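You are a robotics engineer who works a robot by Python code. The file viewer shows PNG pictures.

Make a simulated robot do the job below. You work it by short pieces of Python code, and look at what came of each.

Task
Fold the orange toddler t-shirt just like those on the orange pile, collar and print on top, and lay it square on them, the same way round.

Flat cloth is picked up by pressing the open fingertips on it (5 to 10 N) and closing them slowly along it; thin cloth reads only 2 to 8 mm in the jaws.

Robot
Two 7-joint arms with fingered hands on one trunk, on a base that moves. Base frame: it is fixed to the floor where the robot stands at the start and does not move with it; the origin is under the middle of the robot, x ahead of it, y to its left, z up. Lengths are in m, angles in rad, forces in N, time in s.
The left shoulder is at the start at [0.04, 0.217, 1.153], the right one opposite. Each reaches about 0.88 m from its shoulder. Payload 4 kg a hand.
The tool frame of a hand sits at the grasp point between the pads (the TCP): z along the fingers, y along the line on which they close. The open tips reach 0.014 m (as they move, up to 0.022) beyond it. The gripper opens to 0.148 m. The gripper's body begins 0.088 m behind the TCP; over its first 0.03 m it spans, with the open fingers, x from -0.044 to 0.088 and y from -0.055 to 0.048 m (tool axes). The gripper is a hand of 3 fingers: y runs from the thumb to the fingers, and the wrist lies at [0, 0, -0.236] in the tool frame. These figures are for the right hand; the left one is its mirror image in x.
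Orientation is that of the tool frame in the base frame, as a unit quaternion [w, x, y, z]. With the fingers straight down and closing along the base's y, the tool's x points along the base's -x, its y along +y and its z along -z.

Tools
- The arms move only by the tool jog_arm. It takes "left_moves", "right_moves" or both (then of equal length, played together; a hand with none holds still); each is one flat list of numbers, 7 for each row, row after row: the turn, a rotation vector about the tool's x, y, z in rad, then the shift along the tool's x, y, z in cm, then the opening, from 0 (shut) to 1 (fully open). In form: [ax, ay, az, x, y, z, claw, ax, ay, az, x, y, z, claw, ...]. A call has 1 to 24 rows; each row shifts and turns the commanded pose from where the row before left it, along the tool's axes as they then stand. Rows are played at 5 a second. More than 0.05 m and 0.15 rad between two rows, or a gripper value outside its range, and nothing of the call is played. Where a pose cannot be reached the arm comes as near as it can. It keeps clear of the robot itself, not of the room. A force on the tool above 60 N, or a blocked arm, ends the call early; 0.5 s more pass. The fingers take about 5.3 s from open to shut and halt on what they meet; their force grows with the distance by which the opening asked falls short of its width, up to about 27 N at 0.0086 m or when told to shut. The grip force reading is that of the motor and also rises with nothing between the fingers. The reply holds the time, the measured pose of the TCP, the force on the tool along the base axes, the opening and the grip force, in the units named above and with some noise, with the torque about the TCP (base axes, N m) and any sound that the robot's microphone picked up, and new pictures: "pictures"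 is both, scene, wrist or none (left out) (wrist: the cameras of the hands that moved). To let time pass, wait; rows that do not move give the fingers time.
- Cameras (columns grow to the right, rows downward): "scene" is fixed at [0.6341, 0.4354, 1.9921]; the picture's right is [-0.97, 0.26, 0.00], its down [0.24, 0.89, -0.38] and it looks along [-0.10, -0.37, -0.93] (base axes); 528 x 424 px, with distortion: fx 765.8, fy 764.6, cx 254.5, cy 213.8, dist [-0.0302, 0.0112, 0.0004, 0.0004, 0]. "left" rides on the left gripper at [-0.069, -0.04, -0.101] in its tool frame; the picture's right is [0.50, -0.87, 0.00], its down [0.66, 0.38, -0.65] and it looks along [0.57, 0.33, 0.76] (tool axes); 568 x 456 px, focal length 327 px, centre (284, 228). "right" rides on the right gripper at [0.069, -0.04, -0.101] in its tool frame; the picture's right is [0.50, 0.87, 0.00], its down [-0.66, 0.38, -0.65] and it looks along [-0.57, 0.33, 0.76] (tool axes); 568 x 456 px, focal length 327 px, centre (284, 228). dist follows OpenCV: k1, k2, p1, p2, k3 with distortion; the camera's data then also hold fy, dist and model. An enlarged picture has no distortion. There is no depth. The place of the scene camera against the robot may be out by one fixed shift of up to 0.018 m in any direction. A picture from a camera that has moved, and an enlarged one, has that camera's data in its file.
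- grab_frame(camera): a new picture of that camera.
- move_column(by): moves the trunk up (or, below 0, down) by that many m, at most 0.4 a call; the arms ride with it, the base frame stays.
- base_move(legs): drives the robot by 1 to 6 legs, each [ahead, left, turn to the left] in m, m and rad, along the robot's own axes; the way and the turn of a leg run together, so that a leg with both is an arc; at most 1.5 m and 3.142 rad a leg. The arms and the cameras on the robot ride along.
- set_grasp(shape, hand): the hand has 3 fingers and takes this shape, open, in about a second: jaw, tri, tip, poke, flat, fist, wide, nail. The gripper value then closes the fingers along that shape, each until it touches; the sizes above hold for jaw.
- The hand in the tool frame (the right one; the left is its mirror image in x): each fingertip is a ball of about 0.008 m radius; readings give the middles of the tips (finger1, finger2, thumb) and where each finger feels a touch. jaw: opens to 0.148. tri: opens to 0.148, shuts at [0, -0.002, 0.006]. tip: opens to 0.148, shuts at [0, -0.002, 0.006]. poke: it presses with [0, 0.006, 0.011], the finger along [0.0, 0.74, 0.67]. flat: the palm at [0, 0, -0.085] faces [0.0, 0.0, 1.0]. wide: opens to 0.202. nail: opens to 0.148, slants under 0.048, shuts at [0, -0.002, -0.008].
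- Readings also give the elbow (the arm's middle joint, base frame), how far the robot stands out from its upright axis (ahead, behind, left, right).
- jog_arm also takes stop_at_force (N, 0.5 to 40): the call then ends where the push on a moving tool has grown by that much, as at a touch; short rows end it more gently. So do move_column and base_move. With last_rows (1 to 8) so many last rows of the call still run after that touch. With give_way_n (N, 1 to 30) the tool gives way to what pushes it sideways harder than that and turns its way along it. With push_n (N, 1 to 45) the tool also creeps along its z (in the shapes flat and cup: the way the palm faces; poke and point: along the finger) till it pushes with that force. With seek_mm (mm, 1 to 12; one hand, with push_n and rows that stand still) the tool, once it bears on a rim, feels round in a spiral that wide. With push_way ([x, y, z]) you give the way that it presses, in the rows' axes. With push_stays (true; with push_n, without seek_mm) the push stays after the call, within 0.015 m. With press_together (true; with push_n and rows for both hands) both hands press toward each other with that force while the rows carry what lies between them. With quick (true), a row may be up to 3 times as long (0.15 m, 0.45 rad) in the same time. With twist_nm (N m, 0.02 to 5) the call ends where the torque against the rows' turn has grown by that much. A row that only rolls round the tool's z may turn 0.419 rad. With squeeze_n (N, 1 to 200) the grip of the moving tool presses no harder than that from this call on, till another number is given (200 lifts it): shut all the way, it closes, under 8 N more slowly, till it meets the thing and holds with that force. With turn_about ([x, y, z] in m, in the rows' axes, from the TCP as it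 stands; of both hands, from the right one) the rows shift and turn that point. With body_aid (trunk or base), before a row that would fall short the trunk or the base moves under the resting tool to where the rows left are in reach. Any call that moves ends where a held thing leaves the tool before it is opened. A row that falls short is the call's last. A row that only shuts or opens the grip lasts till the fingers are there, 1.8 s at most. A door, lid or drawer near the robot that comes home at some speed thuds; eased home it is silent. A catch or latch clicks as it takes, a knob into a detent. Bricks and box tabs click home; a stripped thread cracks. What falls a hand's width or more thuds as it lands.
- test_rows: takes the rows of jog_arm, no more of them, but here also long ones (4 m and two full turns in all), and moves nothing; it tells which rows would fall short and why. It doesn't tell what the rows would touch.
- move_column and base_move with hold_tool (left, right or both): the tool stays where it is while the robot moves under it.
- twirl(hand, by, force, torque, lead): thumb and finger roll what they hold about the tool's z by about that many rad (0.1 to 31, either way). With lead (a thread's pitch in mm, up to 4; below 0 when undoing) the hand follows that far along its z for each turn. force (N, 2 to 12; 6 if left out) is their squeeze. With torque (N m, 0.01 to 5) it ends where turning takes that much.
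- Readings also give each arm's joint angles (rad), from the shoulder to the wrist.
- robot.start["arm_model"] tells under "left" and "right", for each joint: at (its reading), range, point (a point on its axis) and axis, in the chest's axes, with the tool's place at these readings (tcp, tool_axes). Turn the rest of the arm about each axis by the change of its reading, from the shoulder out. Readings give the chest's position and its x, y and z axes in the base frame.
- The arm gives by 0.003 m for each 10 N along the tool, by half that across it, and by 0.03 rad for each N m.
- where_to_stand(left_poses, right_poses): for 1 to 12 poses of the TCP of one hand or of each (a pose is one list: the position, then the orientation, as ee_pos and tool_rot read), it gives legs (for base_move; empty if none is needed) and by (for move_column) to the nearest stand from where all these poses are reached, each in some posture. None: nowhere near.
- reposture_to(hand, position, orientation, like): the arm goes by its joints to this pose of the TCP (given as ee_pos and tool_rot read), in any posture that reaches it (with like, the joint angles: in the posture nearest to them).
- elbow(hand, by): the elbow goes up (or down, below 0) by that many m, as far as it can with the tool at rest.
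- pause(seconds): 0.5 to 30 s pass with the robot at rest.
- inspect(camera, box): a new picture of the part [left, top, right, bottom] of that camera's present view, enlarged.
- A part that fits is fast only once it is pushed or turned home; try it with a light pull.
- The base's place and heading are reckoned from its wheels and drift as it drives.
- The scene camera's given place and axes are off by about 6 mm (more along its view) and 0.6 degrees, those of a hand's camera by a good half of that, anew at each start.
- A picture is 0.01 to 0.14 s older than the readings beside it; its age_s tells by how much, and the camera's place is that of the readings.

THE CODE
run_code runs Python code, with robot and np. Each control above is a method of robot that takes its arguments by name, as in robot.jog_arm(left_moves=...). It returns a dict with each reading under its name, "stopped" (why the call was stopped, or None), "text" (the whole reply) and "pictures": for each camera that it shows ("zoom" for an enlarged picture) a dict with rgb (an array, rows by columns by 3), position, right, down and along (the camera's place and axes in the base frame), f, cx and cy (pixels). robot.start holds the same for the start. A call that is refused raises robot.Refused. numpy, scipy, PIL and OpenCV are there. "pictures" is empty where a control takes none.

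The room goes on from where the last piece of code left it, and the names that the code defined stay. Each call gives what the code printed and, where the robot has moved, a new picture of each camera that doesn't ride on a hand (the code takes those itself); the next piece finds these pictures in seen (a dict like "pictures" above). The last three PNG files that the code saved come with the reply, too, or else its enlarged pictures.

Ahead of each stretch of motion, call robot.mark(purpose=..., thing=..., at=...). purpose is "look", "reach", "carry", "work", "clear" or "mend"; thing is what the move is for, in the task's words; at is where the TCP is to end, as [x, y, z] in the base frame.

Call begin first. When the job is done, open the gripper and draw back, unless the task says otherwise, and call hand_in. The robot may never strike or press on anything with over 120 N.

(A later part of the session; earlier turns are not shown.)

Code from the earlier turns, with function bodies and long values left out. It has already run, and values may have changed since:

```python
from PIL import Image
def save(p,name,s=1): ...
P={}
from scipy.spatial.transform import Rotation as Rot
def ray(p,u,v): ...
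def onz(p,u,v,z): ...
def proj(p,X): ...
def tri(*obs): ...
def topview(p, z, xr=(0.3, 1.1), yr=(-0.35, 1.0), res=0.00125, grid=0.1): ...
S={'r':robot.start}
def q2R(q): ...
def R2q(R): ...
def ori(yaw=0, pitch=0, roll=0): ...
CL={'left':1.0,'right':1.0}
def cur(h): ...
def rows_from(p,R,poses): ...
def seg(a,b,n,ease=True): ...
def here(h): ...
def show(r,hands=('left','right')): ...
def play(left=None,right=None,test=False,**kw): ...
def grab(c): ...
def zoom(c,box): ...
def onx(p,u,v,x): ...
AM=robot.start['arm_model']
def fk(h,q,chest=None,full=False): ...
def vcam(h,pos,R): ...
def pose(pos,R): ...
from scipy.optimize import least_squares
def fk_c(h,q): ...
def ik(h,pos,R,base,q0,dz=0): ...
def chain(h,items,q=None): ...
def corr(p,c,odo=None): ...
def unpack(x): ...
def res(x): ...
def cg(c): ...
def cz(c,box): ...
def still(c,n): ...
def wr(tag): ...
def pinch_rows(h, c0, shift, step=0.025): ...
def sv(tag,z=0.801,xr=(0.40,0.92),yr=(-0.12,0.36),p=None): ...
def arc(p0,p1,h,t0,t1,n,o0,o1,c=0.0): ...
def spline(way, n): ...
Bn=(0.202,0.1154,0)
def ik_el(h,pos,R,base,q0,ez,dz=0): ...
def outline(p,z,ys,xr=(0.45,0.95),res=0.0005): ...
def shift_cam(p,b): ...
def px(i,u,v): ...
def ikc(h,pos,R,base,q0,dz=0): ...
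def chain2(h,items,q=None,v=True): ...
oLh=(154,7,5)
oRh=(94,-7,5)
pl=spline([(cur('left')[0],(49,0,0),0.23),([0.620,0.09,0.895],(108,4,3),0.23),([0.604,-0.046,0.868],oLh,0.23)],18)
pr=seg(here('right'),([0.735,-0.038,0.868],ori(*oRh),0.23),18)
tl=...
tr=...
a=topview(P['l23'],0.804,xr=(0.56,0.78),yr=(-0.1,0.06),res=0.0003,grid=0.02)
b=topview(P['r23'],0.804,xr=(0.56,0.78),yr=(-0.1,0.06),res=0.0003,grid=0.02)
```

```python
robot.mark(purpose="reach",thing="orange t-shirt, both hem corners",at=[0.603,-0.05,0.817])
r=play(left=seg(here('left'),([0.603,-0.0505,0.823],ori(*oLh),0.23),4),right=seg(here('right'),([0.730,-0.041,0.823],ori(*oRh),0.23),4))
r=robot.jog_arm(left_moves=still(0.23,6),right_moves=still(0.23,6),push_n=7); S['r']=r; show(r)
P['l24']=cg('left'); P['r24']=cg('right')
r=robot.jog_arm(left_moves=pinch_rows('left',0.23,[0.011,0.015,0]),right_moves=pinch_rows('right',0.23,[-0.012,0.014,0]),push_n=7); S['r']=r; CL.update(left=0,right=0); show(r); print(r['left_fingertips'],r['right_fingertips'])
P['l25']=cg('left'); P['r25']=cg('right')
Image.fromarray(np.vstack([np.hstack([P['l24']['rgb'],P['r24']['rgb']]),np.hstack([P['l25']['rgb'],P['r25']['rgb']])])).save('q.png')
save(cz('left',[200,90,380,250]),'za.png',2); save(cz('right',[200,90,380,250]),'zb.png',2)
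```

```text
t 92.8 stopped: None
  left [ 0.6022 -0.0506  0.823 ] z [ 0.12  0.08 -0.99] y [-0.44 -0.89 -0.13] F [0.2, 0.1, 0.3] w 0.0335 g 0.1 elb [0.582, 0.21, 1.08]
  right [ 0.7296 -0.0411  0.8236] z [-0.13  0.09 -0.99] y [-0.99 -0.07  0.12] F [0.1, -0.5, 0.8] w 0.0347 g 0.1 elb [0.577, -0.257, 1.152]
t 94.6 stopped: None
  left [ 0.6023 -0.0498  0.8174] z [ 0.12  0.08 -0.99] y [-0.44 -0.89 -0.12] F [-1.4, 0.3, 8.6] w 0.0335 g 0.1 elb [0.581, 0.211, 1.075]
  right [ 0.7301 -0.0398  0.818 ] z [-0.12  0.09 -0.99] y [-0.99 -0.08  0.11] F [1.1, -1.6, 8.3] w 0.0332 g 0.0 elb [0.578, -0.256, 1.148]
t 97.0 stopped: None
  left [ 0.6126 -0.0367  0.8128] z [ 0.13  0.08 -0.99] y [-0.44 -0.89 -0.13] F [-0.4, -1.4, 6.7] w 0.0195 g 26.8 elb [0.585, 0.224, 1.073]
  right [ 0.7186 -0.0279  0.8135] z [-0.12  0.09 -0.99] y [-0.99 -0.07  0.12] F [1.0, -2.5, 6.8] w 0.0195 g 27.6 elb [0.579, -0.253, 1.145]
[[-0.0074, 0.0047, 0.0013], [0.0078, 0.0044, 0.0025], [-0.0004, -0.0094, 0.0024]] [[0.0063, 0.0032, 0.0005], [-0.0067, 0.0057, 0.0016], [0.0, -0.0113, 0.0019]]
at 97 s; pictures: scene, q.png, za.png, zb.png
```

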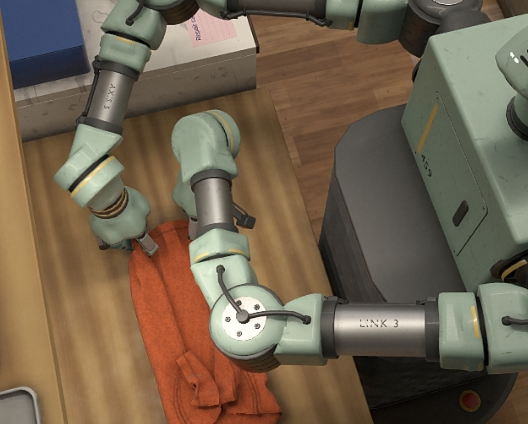

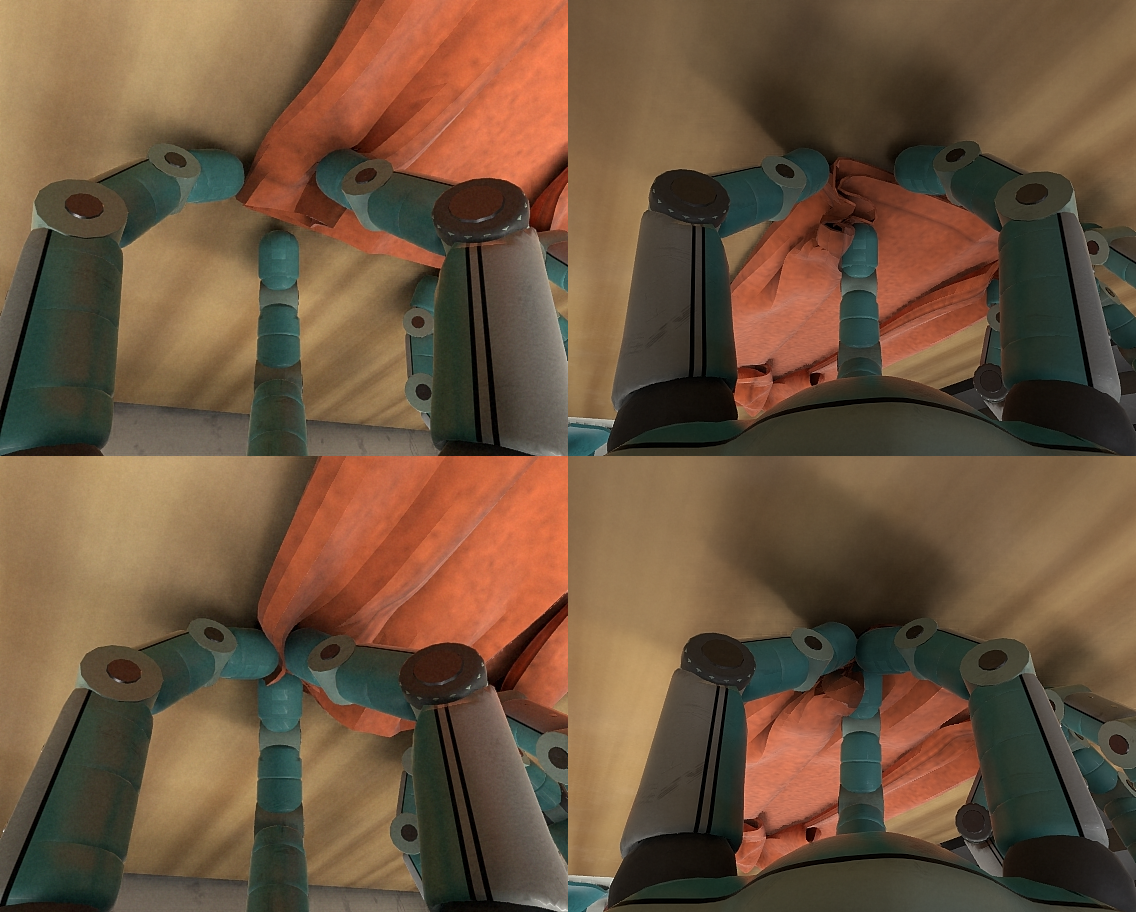

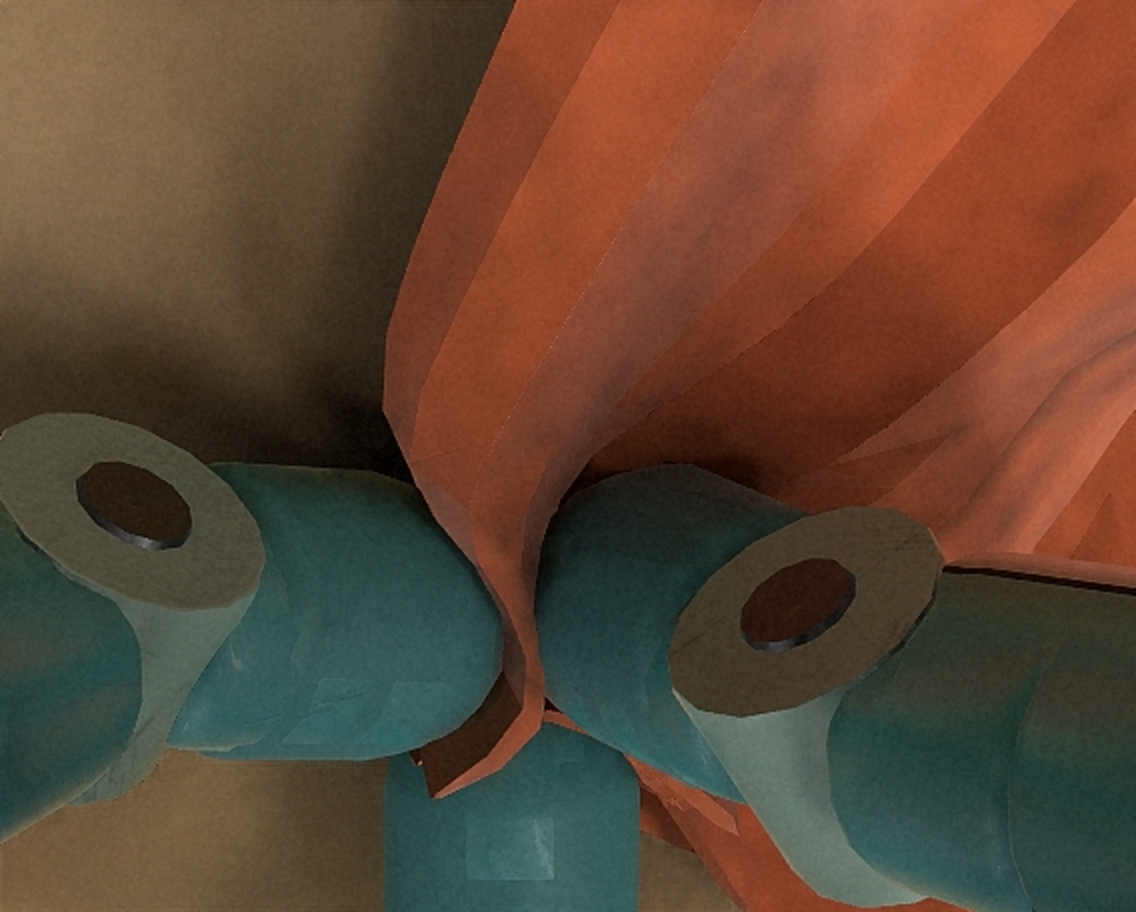

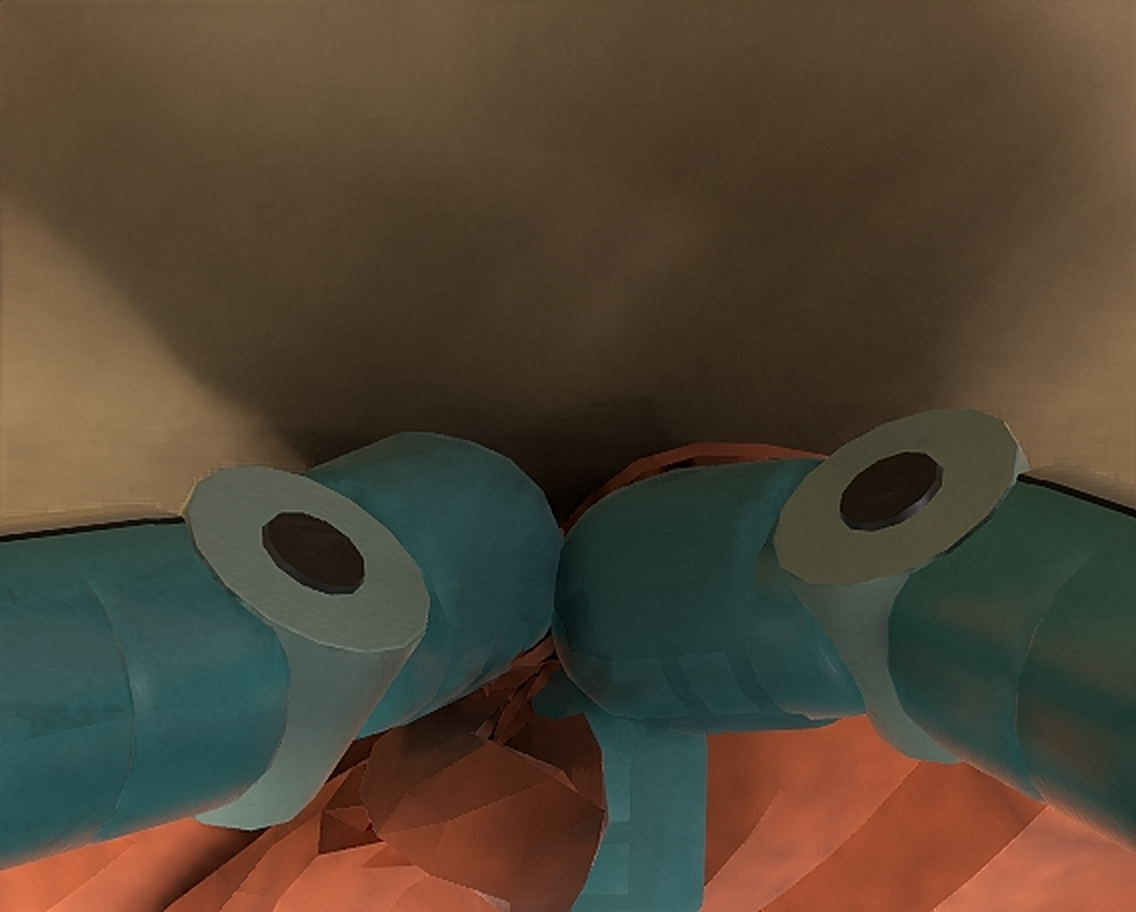

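```python
robot.mark(purpose="work",thing="orange t-shirt, fold the hem up to the shoulders",at=[0.598,0.135,0.962])
pl=spline([(cur('left')[0],oLh,0),([0.607,0.012,0.872],(154,8,2),0),([0.602,0.070,0.930],(154,9,-4),0),([0.597,0.135,0.962],(154,9,-12),0)],14)
pr=spline([(cur('right')[0],oRh,0),([0.719,0.021,0.872],(94,-8,2),0),([0.716,0.079,0.930],(94,-8,-4),0),([0.711,0.144,0.962],(94,-7,-12),0)],14)
play(left=pl,right=pr,test=True)
r=play(left=pl[:5],right=pr[:5])
P['l26']=cg('left'); P['r26']=cg('right'); save(P['l26'],'l26.png',2); save(P['r26'],'r26.png',2)
```

```text
every row is in reach
left fingertips at the last pose, as now bent (base frame): [[0.589, 0.135, 0.957], [0.603, 0.129, 0.96], [0.602, 0.144, 0.956]]
right fingertips at the last pose, as now bent (base frame): [[0.707, 0.139, 0.96], [0.704, 0.151, 0.957], [0.72, 0.145, 0.955]]
t 98.6 stopped: None
  left [0.608  0.0129 0.8694] z [ 0.13  0.04 -0.99] y [-0.44 -0.9  -0.09] F [0.2, -0.5, 0.5] w 0.0186 g 26.9 elb [0.604, 0.283, 1.106]
  right [0.7181 0.0211 0.8686] z [-0.14  0.03 -0.99] y [-0.99 -0.08  0.14] F [0.0, 0.0, 0.5] w 0.0174 g 27.2 elb [0.595, -0.208, 1.182]
at 99 s; pictures: scene, l26.png, r26.png
```

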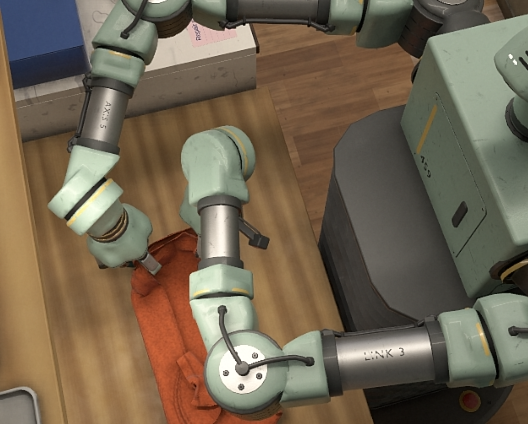

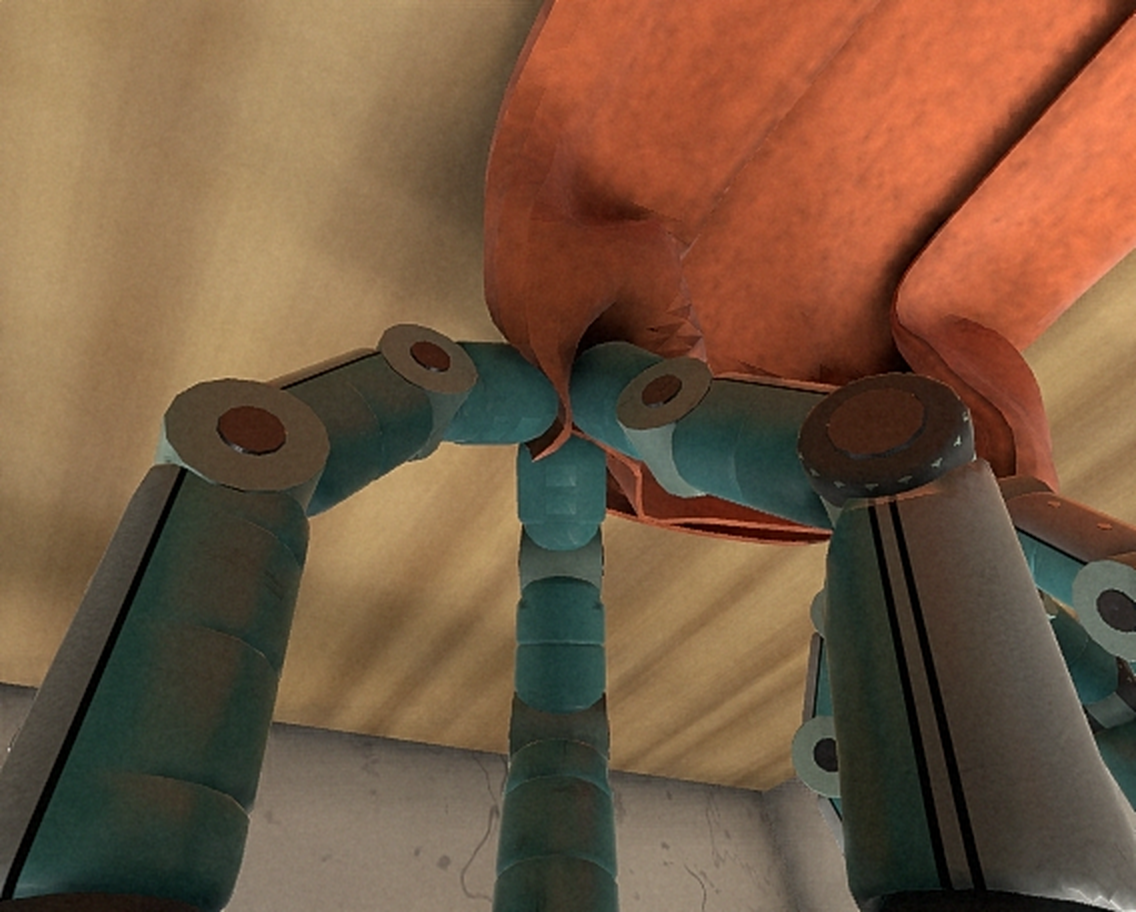

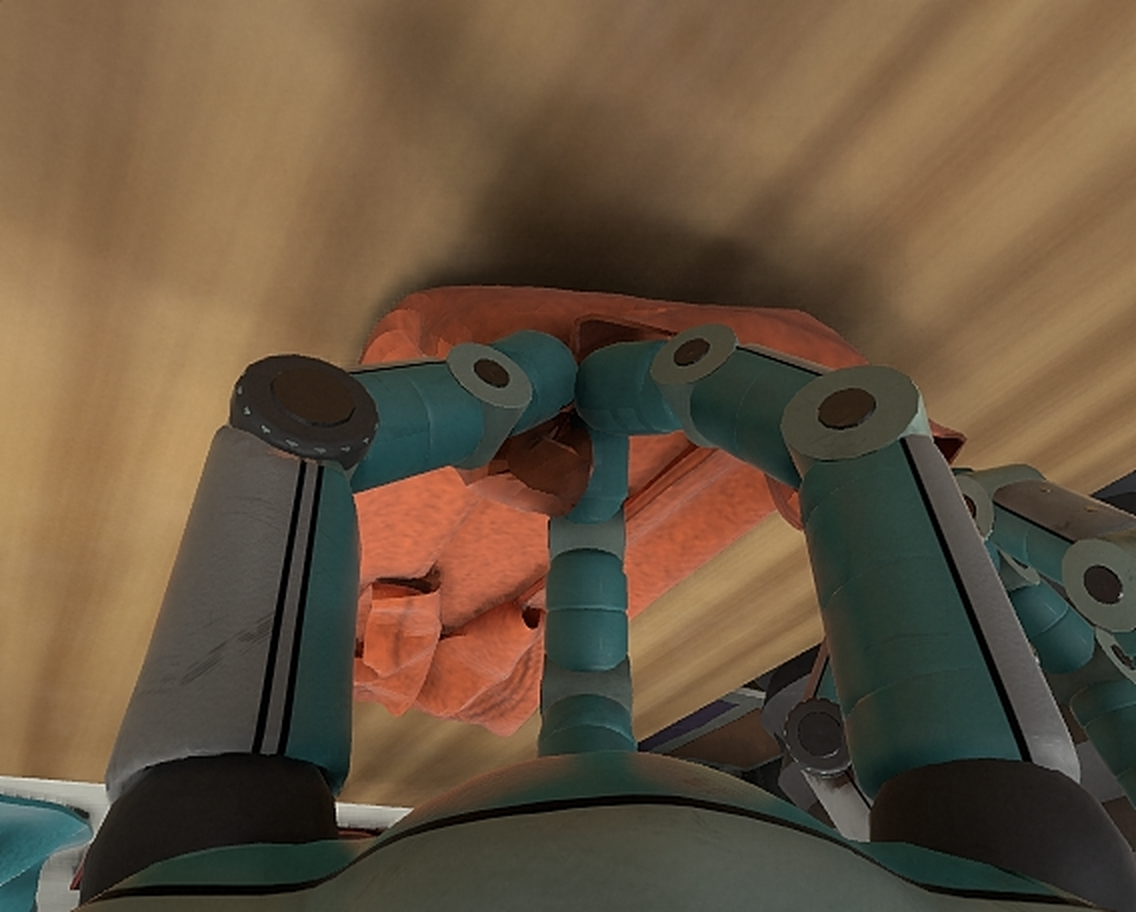

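```python
pl=spline([(cur('left')[0],(154,8,2),0),([0.599,0.070,0.928],(154,9,-5),0),([0.593,0.140,0.958],(154,9,-14),0)],9)
pr=spline([(cur('right')[0],(94,-8,2),0),([0.718,0.079,0.928],(94,-8,-5),0),([0.715,0.149,0.958],(94,-7,-14),0)],9)
play(left=pl,right=pr,test=True)
r=play(left=pl,right=pr)
wr('27')
```

```text
every row is in reach
left fingertips at the last pose, as now bent (base frame): [[0.583, 0.139, 0.955], [0.598, 0.132, 0.958], [0.596, 0.148, 0.954]]
right fingertips at the last pose, as now bent (base frame): [[0.712, 0.143, 0.959], [0.709, 0.155, 0.955], [0.725, 0.149, 0.953]]
t 102.1 stopped: None
  left [0.5918 0.1406 0.9576] z [ 0.16 -0.23 -0.96] y [-0.43 -0.89  0.14] F [0.3, 0.3, 0.1] w 0.0186 g 27.1 elb [0.583, 0.463, 1.118]
  right [0.7146 0.1497 0.958 ] z [-0.12 -0.24 -0.96] y [-0.99 -0.04  0.13] F [-0.6, 0.0, -0.2] w 0.0167 g 27.1 elb [0.591, -0.026, 1.246]
at 102 s; pictures: scene, l27.png, r27.png
```

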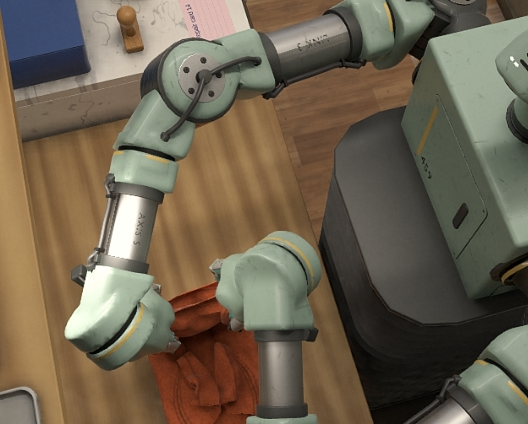

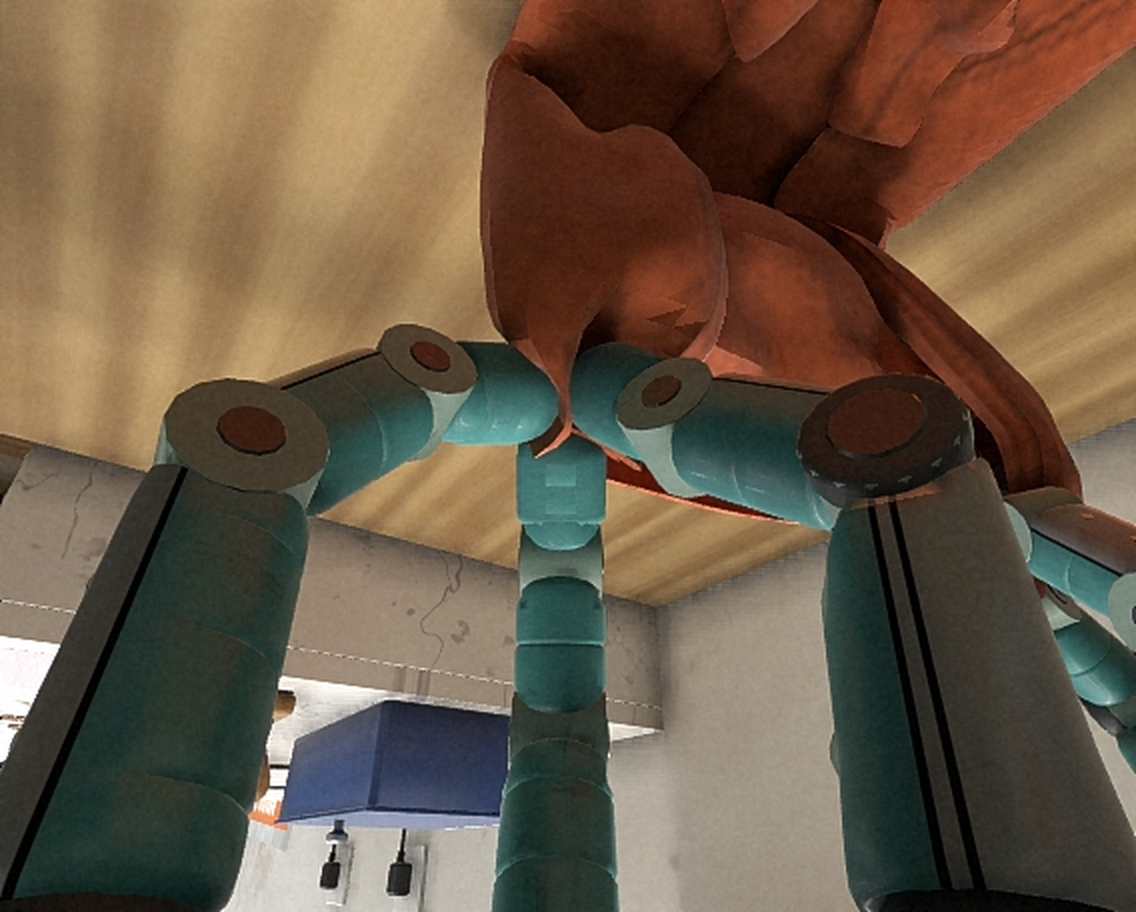

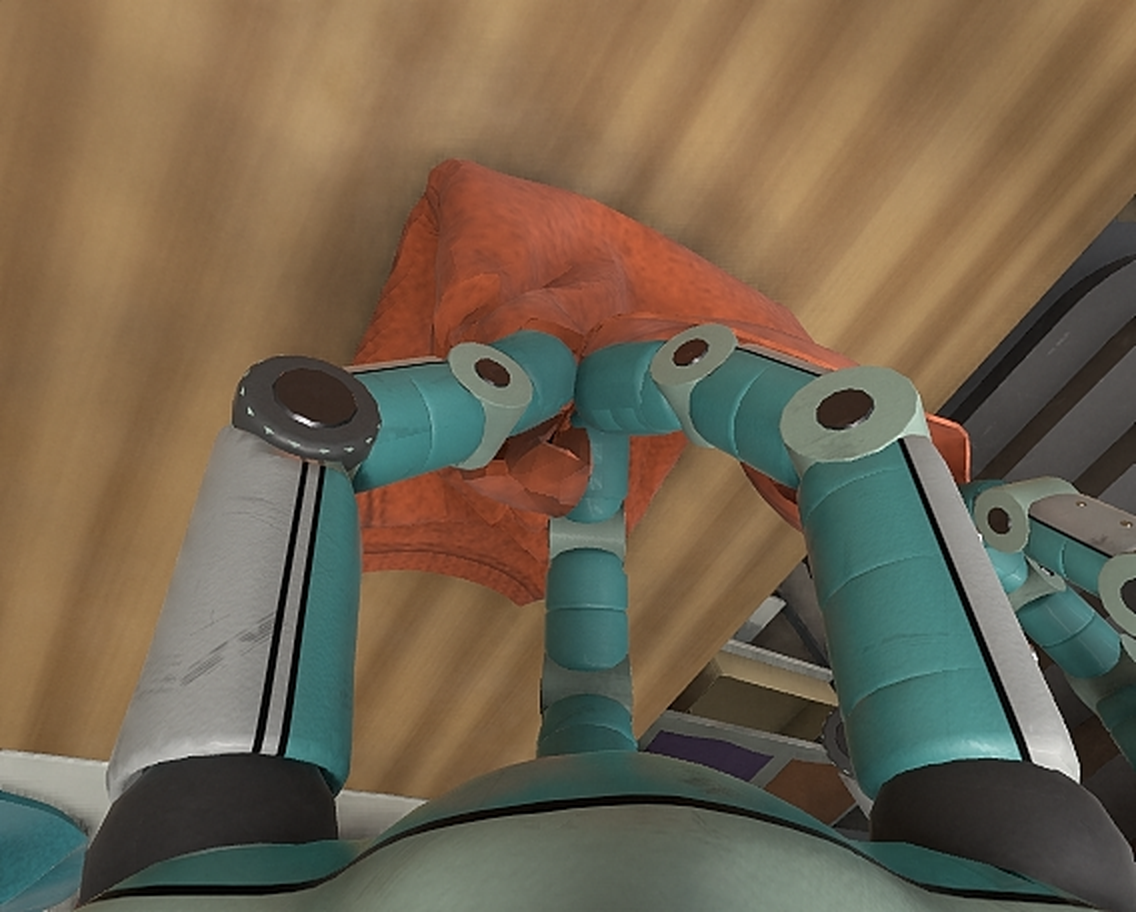

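```python
r=robot.base_move(legs=[[-0.016,0.085,0.384]],hold_tool='both'); S['r']=r; print(r['text'])
```

```text
time: 106.2
left_ee_pos: [0.5913, 0.1398, 0.9574]
left_tool_rot: [0.098, 0.967, -0.21, 0.108]
left_wrist_force: [-0.2, 0.2, 0.7]
left_ft_torque: [0.0, -0.05, 0.03]
left_grip_width: 0.0186
left_gripper_force: 27.6
left_shape: jaw
left_fingertips: [[-0.008, 0.004, 0.0026], [0.0078, 0.0044, 0.0025], [-0.0004, -0.0094, 0.0024]]
left_joint angles: [1.487, -0.157, -1.384, 1.71, -2.356, 1.843, 2.016]
left_elbow: [0.488, 0.463, 1.13]
right_ee_pos: [0.7137, 0.149, 0.9571]
right_tool_rot: [0.13, 0.72, -0.68, 0.041]
right_wrist_force: [-0.3, 0.0, 0.1]
right_ft_torque: [-0.02, -0.05, 0.02]
right_grip_width: 0.0167
right_gripper_force: 27.6
right_shape: jaw
right_fingertips: [[0.0061, 0.0031, 0.0013], [-0.0069, 0.0056, 0.0023], [0.0004, -0.011, 0.0036]]
right_joint angles: [1.97, 0.578, -2.11, 1.63, -1.78, 1.845, 0.649]
right_elbow: [0.635, -0.043, 1.264]
trunk travel left (down, up): [-0.325, 0.181]
robot x, y, heading: [0.1688, 0.197, 0.385]
stands out: [0.58, 0.28, 0.28, 0.48]
chest position: [0.177, 0.1934, 1.1532]
chest axes: [[0.9261, 0.3773, -0.0047], [-0.3773, 0.9261, 0.0019], [0.0051, 0.0001, 1.0]]
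at 106 s; pictures: scene
```

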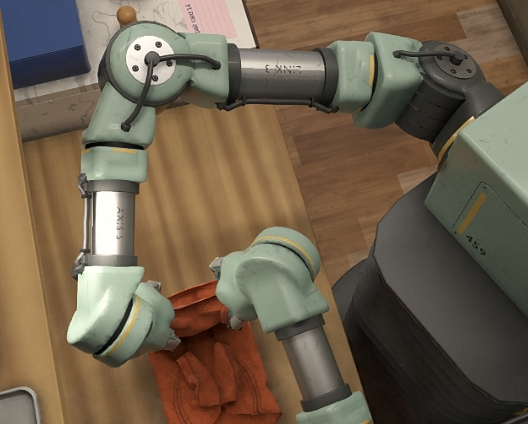

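```python
pl=spline([(cur('left')[0],(154,9,-14),0),([0.587,0.200,0.915],(154,9,-26),0),([0.583,0.255,0.866],(154,9,-38),0)],10)
pr=spline([(cur('right')[0],(94,-7,-14),0),([0.710,0.209,0.915],(94,-5,-26),0),([0.706,0.264,0.866],(94,-3,-38),0)],10)
t=play(left=pl+[([0.581,0.285,0.848],ori(154,9,-42),0),([0.580,0.33,0.848],ori(154,9,-20),0)],right=pr+[([0.704,0.294,0.848],ori(94,-3,-42),0),([0.703,0.34,0.848],ori(94,-3,-20),0)],test=True)
if 'every row' in t['text']:
    r=play(left=pl,right=pr); wr('28'); sv('28',z=0.81,xr=(0.50,0.82),yr=(0.02,0.36))
```

```text
every row is in reach
left fingertips at the last pose, as now bent (base frame): [[0.571, 0.33, 0.844], [0.585, 0.324, 0.849], [0.584, 0.339, 0.843]]
right fingertips at the last pose, as now bent (base frame): [[0.7, 0.336, 0.85], [0.697, 0.347, 0.844], [0.714, 0.341, 0.845]]
t 108.9 stopped: None
  left [0.5821 0.2566 0.8659] z [ 0.15 -0.61 -0.78] y [-0.43 -0.75  0.5 ] F [1.0, -0.1, 0.6] w 0.0183 g 27.0 elb [0.378, 0.613, 0.982]
  right [0.7053 0.2653 0.8666] z [-0.05 -0.62 -0.79] y [-1.   -0.02  0.09] F [-0.4, 0.1, 0.8] w 0.0164 g 27.1 elb [0.613, 0.178, 1.179]
at 109 s; pictures: scene, l28.png, r28.png, ts28.png
```

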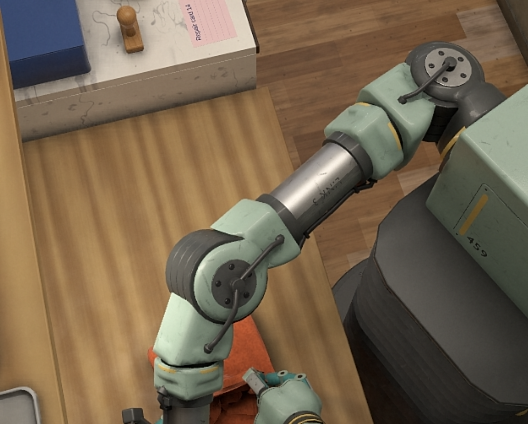

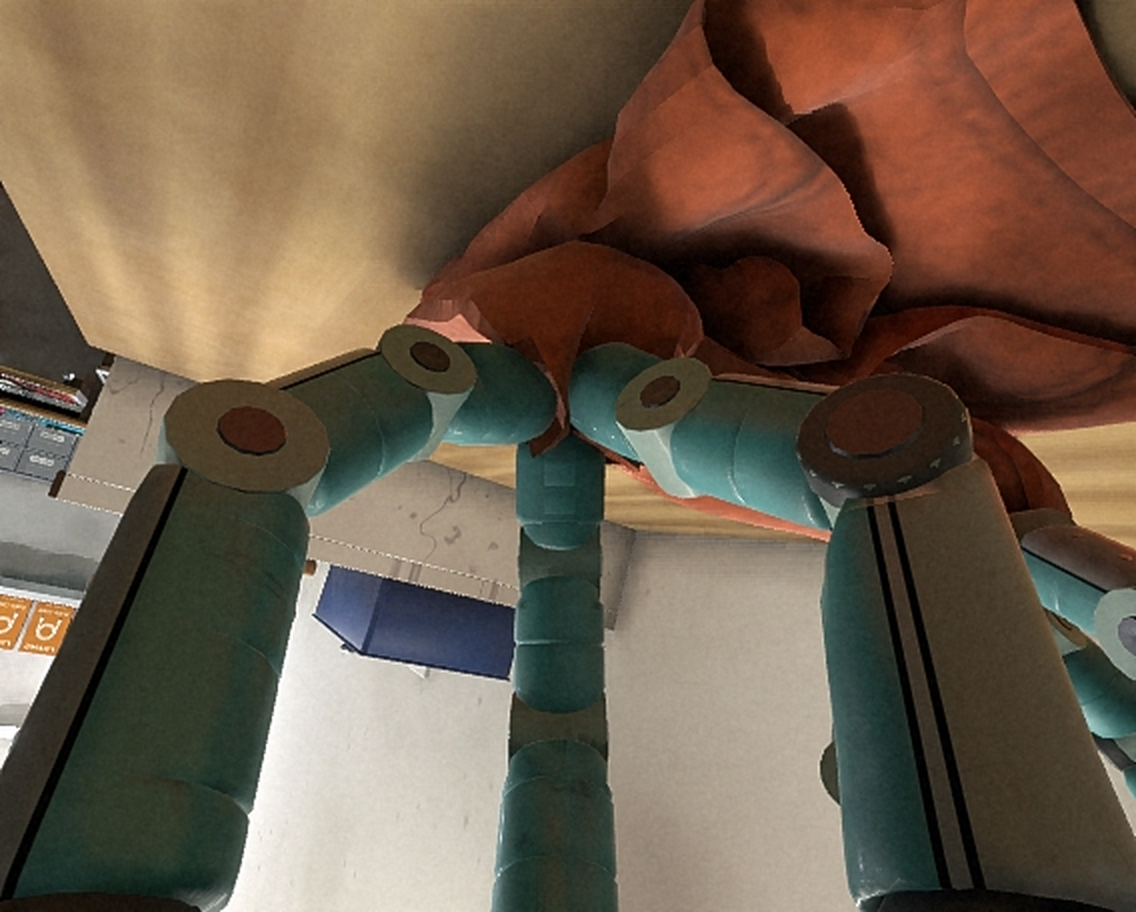

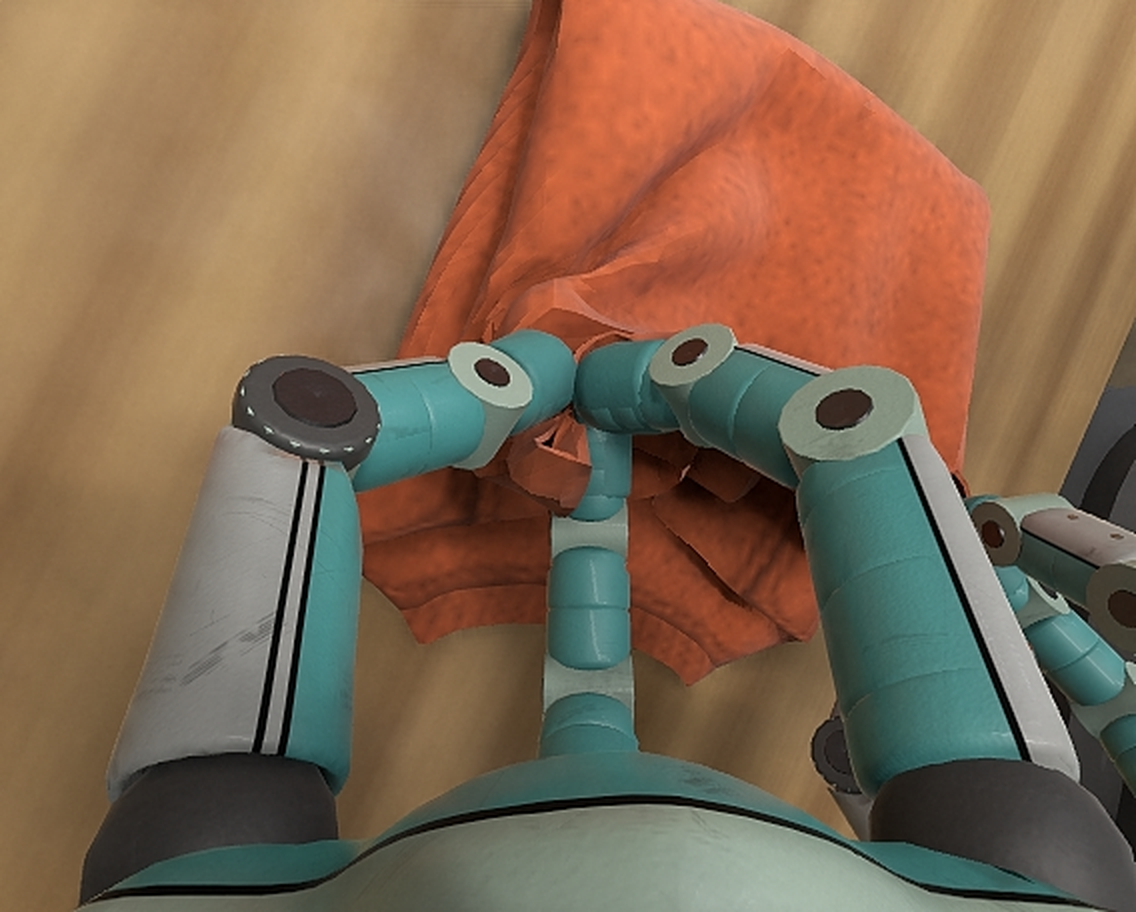

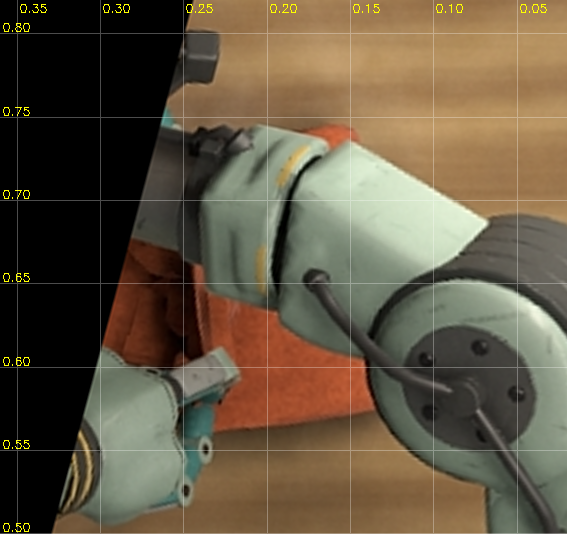

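```python
p=P['r28']
for z in (0.808,0.815):
    print(z,[onz(p,u/2,v/2,z).round(3).tolist() for u,v in [(985,188),(900,118),(790,35),(715,0)]])
print('collar',onz(p,422/2,644/2,0.802),onz(p,690/2,686/2,0.802),'shoulderN',onz(p,812/2,637/2,0.804))
print('scene fold',onz(P['s28'],149,351,0.81),onz(P['s28'],252,318,0.81))
Image.fromarray(topview(p,0.808,xr=(0.52,0.80),yr=(0.08,0.38),res=0.0004,grid=0.02)).save('tr28.png')
```

```text
0.808 [[0.567, 0.114, 0.808], [0.617, 0.118, 0.808], [0.669, 0.124, 0.808], [0.696, 0.132, 0.808]]
0.815 [[0.575, 0.121, 0.815], [0.622, 0.124, 0.815], [0.672, 0.13, 0.815], [0.699, 0.138, 0.815]]
collar [0.6931 0.3427 0.802 ] [0.5935 0.3295 0.802 ] shoulderN [0.5504 0.2962 0.804 ]
scene fold [0.7414 0.1512 0.81  ] [0.5731 0.1417 0.81  ]
at 109 s; pictures: tr28.png
```

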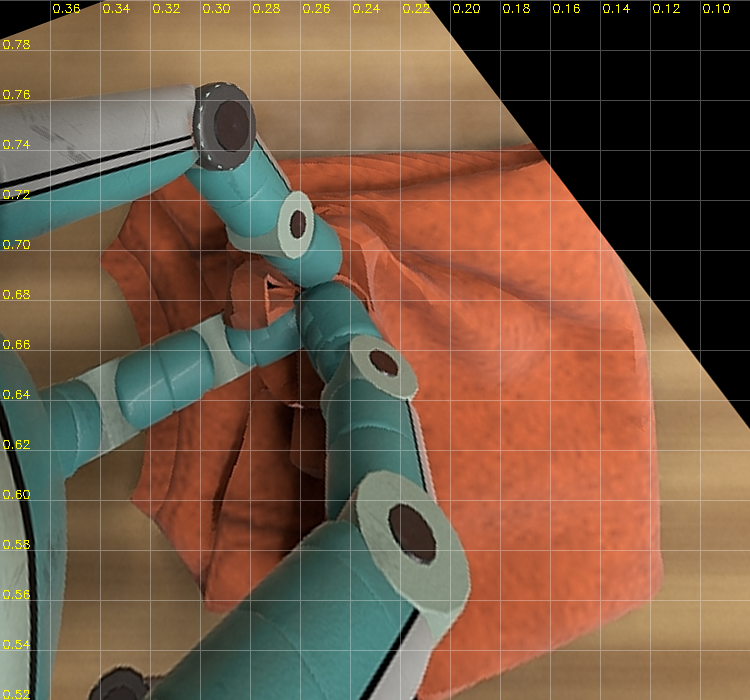

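```python
pl=seg(here('left'),([0.581,0.284,0.846],ori(154,9,-46),0),4); pr=seg(here('right'),([0.707,0.288,0.847],ori(94,-3,-46),0),4)
cl=[([0.581,0.287,0.848],ori(154,9,-44),0.12),([0.581,0.290,0.849],ori(154,9,-40),0.2)]+spline([([0.581,0.290,0.849],(154,9,-40),0.2),([0.580,0.308,0.845],(154,9,-22),0.2),([0.578,0.330,0.845],(154,8,-10),0.23),([0.574,0.325,0.885],(154,7,-5),0.26)],12)
cr=[([0.707,0.291,0.849],ori(94,-3,-44),0.12),([0.707,0.294,0.850],ori(94,-3,-40),0.2)]+spline([([0.707,0.294,0.850],(94,-3,-40),0.2),([0.706,0.314,0.846],(94,-4,-22),0.2),([0.706,0.338,0.846],(94,-6,-10),0.23),([0.712,0.335,0.885],(94,-7,-5),0.26)],12)
t=play(left=pl+cl,right=pr+cr,test=True)
if 'every row' in t['text']:
    r=play(left=pl,right=pr); P['l29']=cg('left'); P['r29']=cg('right')
    robot.mark(purpose="clear",thing="orange t-shirt, hem",at=[0.574,0.325,0.885])
    r=play(left=cl,right=cr); wr('30')
    Image.fromarray(np.hstack([P['l29']['rgb'],P['r29']['rgb']])).save('q.png')
```

```text
every row is in reach
left fingertips at the last pose, as now bent (base frame): [[0.566, 0.325, 0.882], [0.58, 0.318, 0.884], [0.579, 0.334, 0.883]]
right fingertips at the last pose, as now bent (base frame): [[0.71, 0.329, 0.885], [0.707, 0.341, 0.883], [0.723, 0.336, 0.88]]
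t 111.2 stopped: None
  left [0.5812 0.2842 0.846 ] z [ 0.16 -0.71 -0.68] y [-0.43 -0.67  0.6 ] F [0.9, -0.2, -0.3] w 0.0183 g 27.3 elb [0.335, 0.632, 0.952]
  right [0.7068 0.2886 0.8472] z [-0.05 -0.72 -0.7 ] y [-1.   -0.01  0.08] F [-0.2, 0.4, 0.7] w 0.0164 g 27.3 elb [0.572, 0.239, 1.121]
t 115.5 stopped: None
  left [0.5746 0.324  0.8848] z [ 0.12 -0.08 -0.99] y [-0.44 -0.9   0.02] F [0.2, 0.0, 0.5] w 0.0378 g 0.0 elb [0.435, 0.599, 1.1]
  right [0.7127 0.3348 0.8849] z [-0.12 -0.09 -0.99] y [-0.99 -0.06  0.13] F [-0.1, -0.2, 0.1] w 0.0357 g 0.1 elb [0.647, 0.092, 1.159]
at 116 s; pictures: scene, l30.png, r30.png, q.png
```

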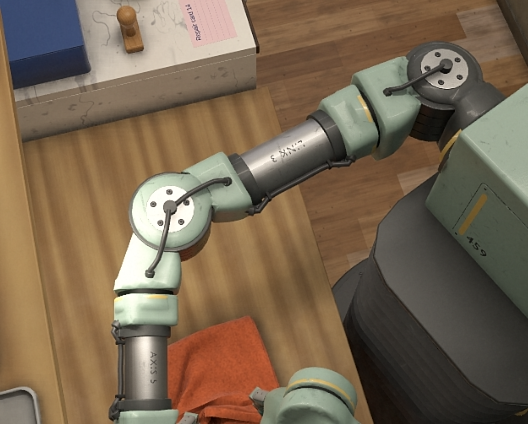

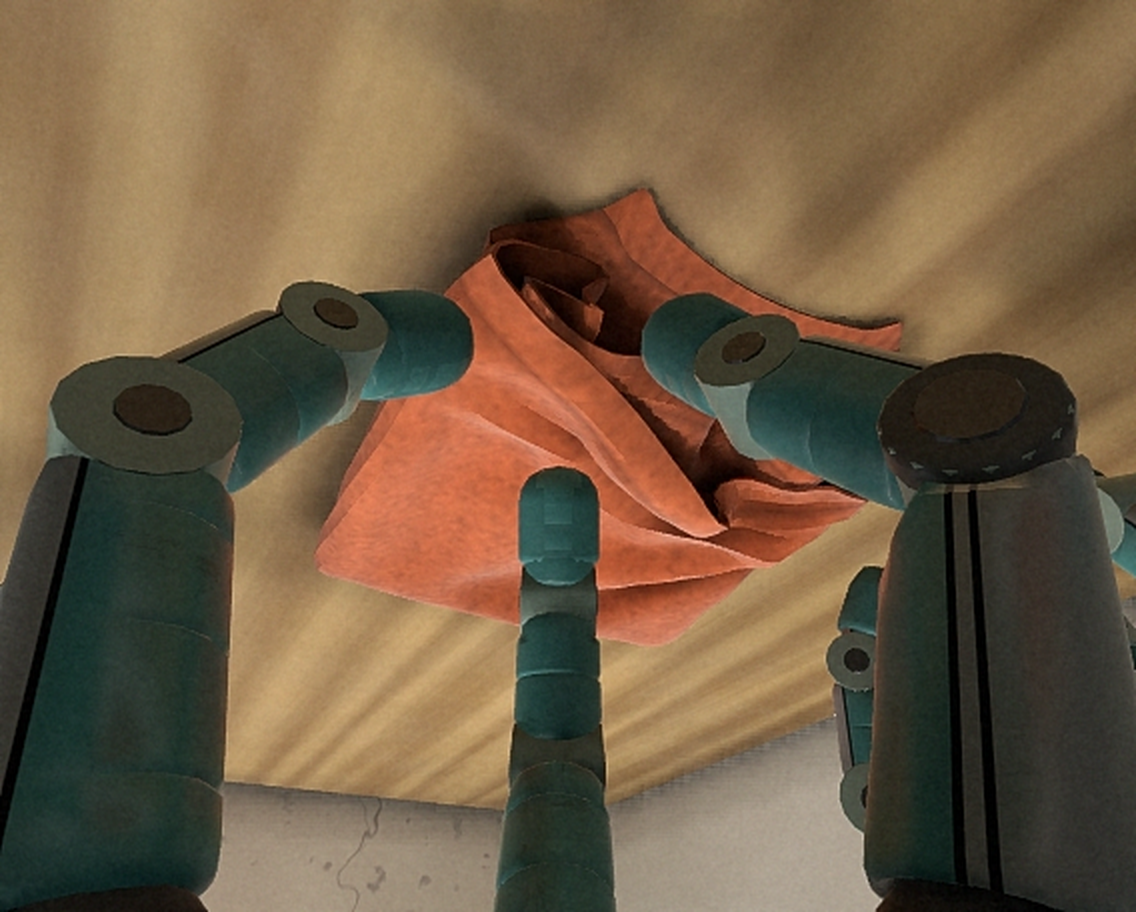

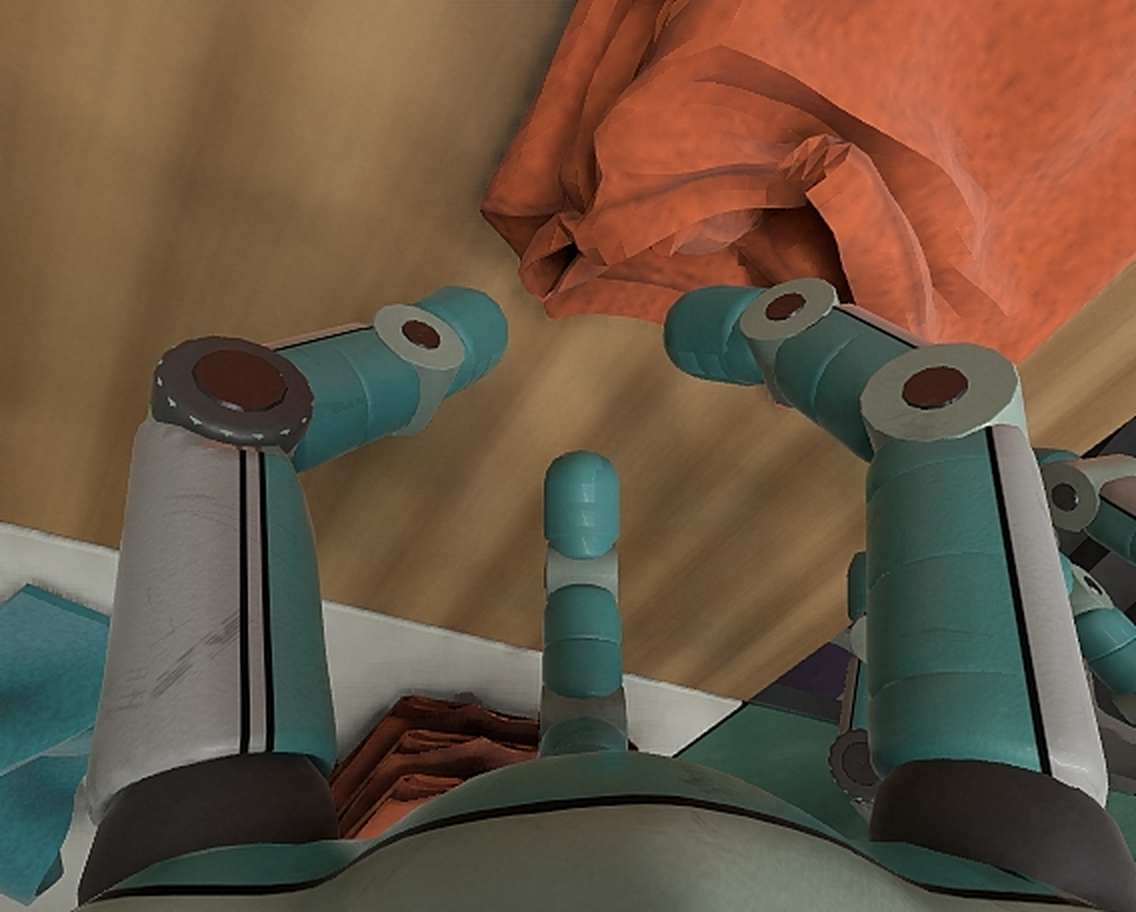

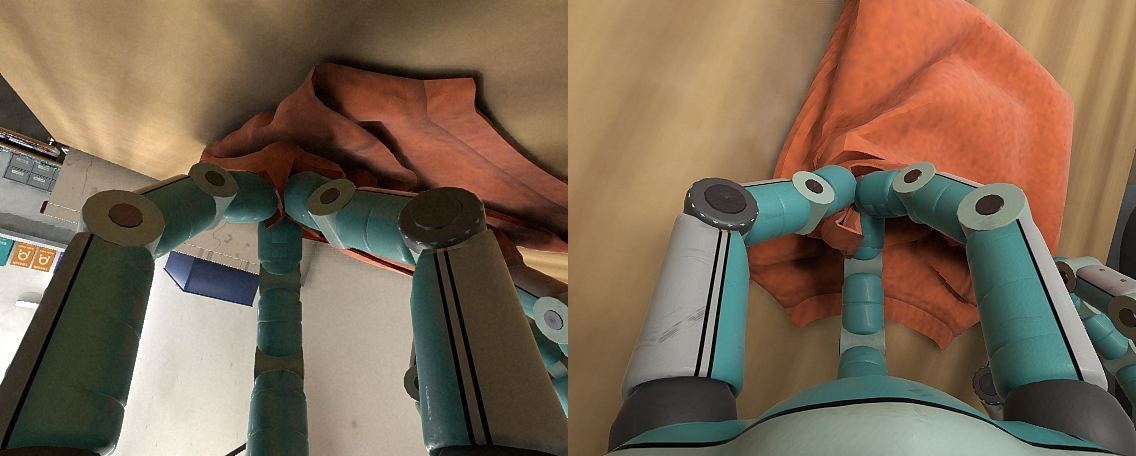

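```python
Zl=cz('left',[150,80,460,330]); save(Zl,'za.png',2)
Zr=cz('right',[230,0,520,200]); save(Zr,'zb.png',2)
Zs=cz('scene',[160,310,300,424]); save(Zs,'zc.png',2)
```

```text
at 116 s; pictures: za.png, zb.png, zc.png
```

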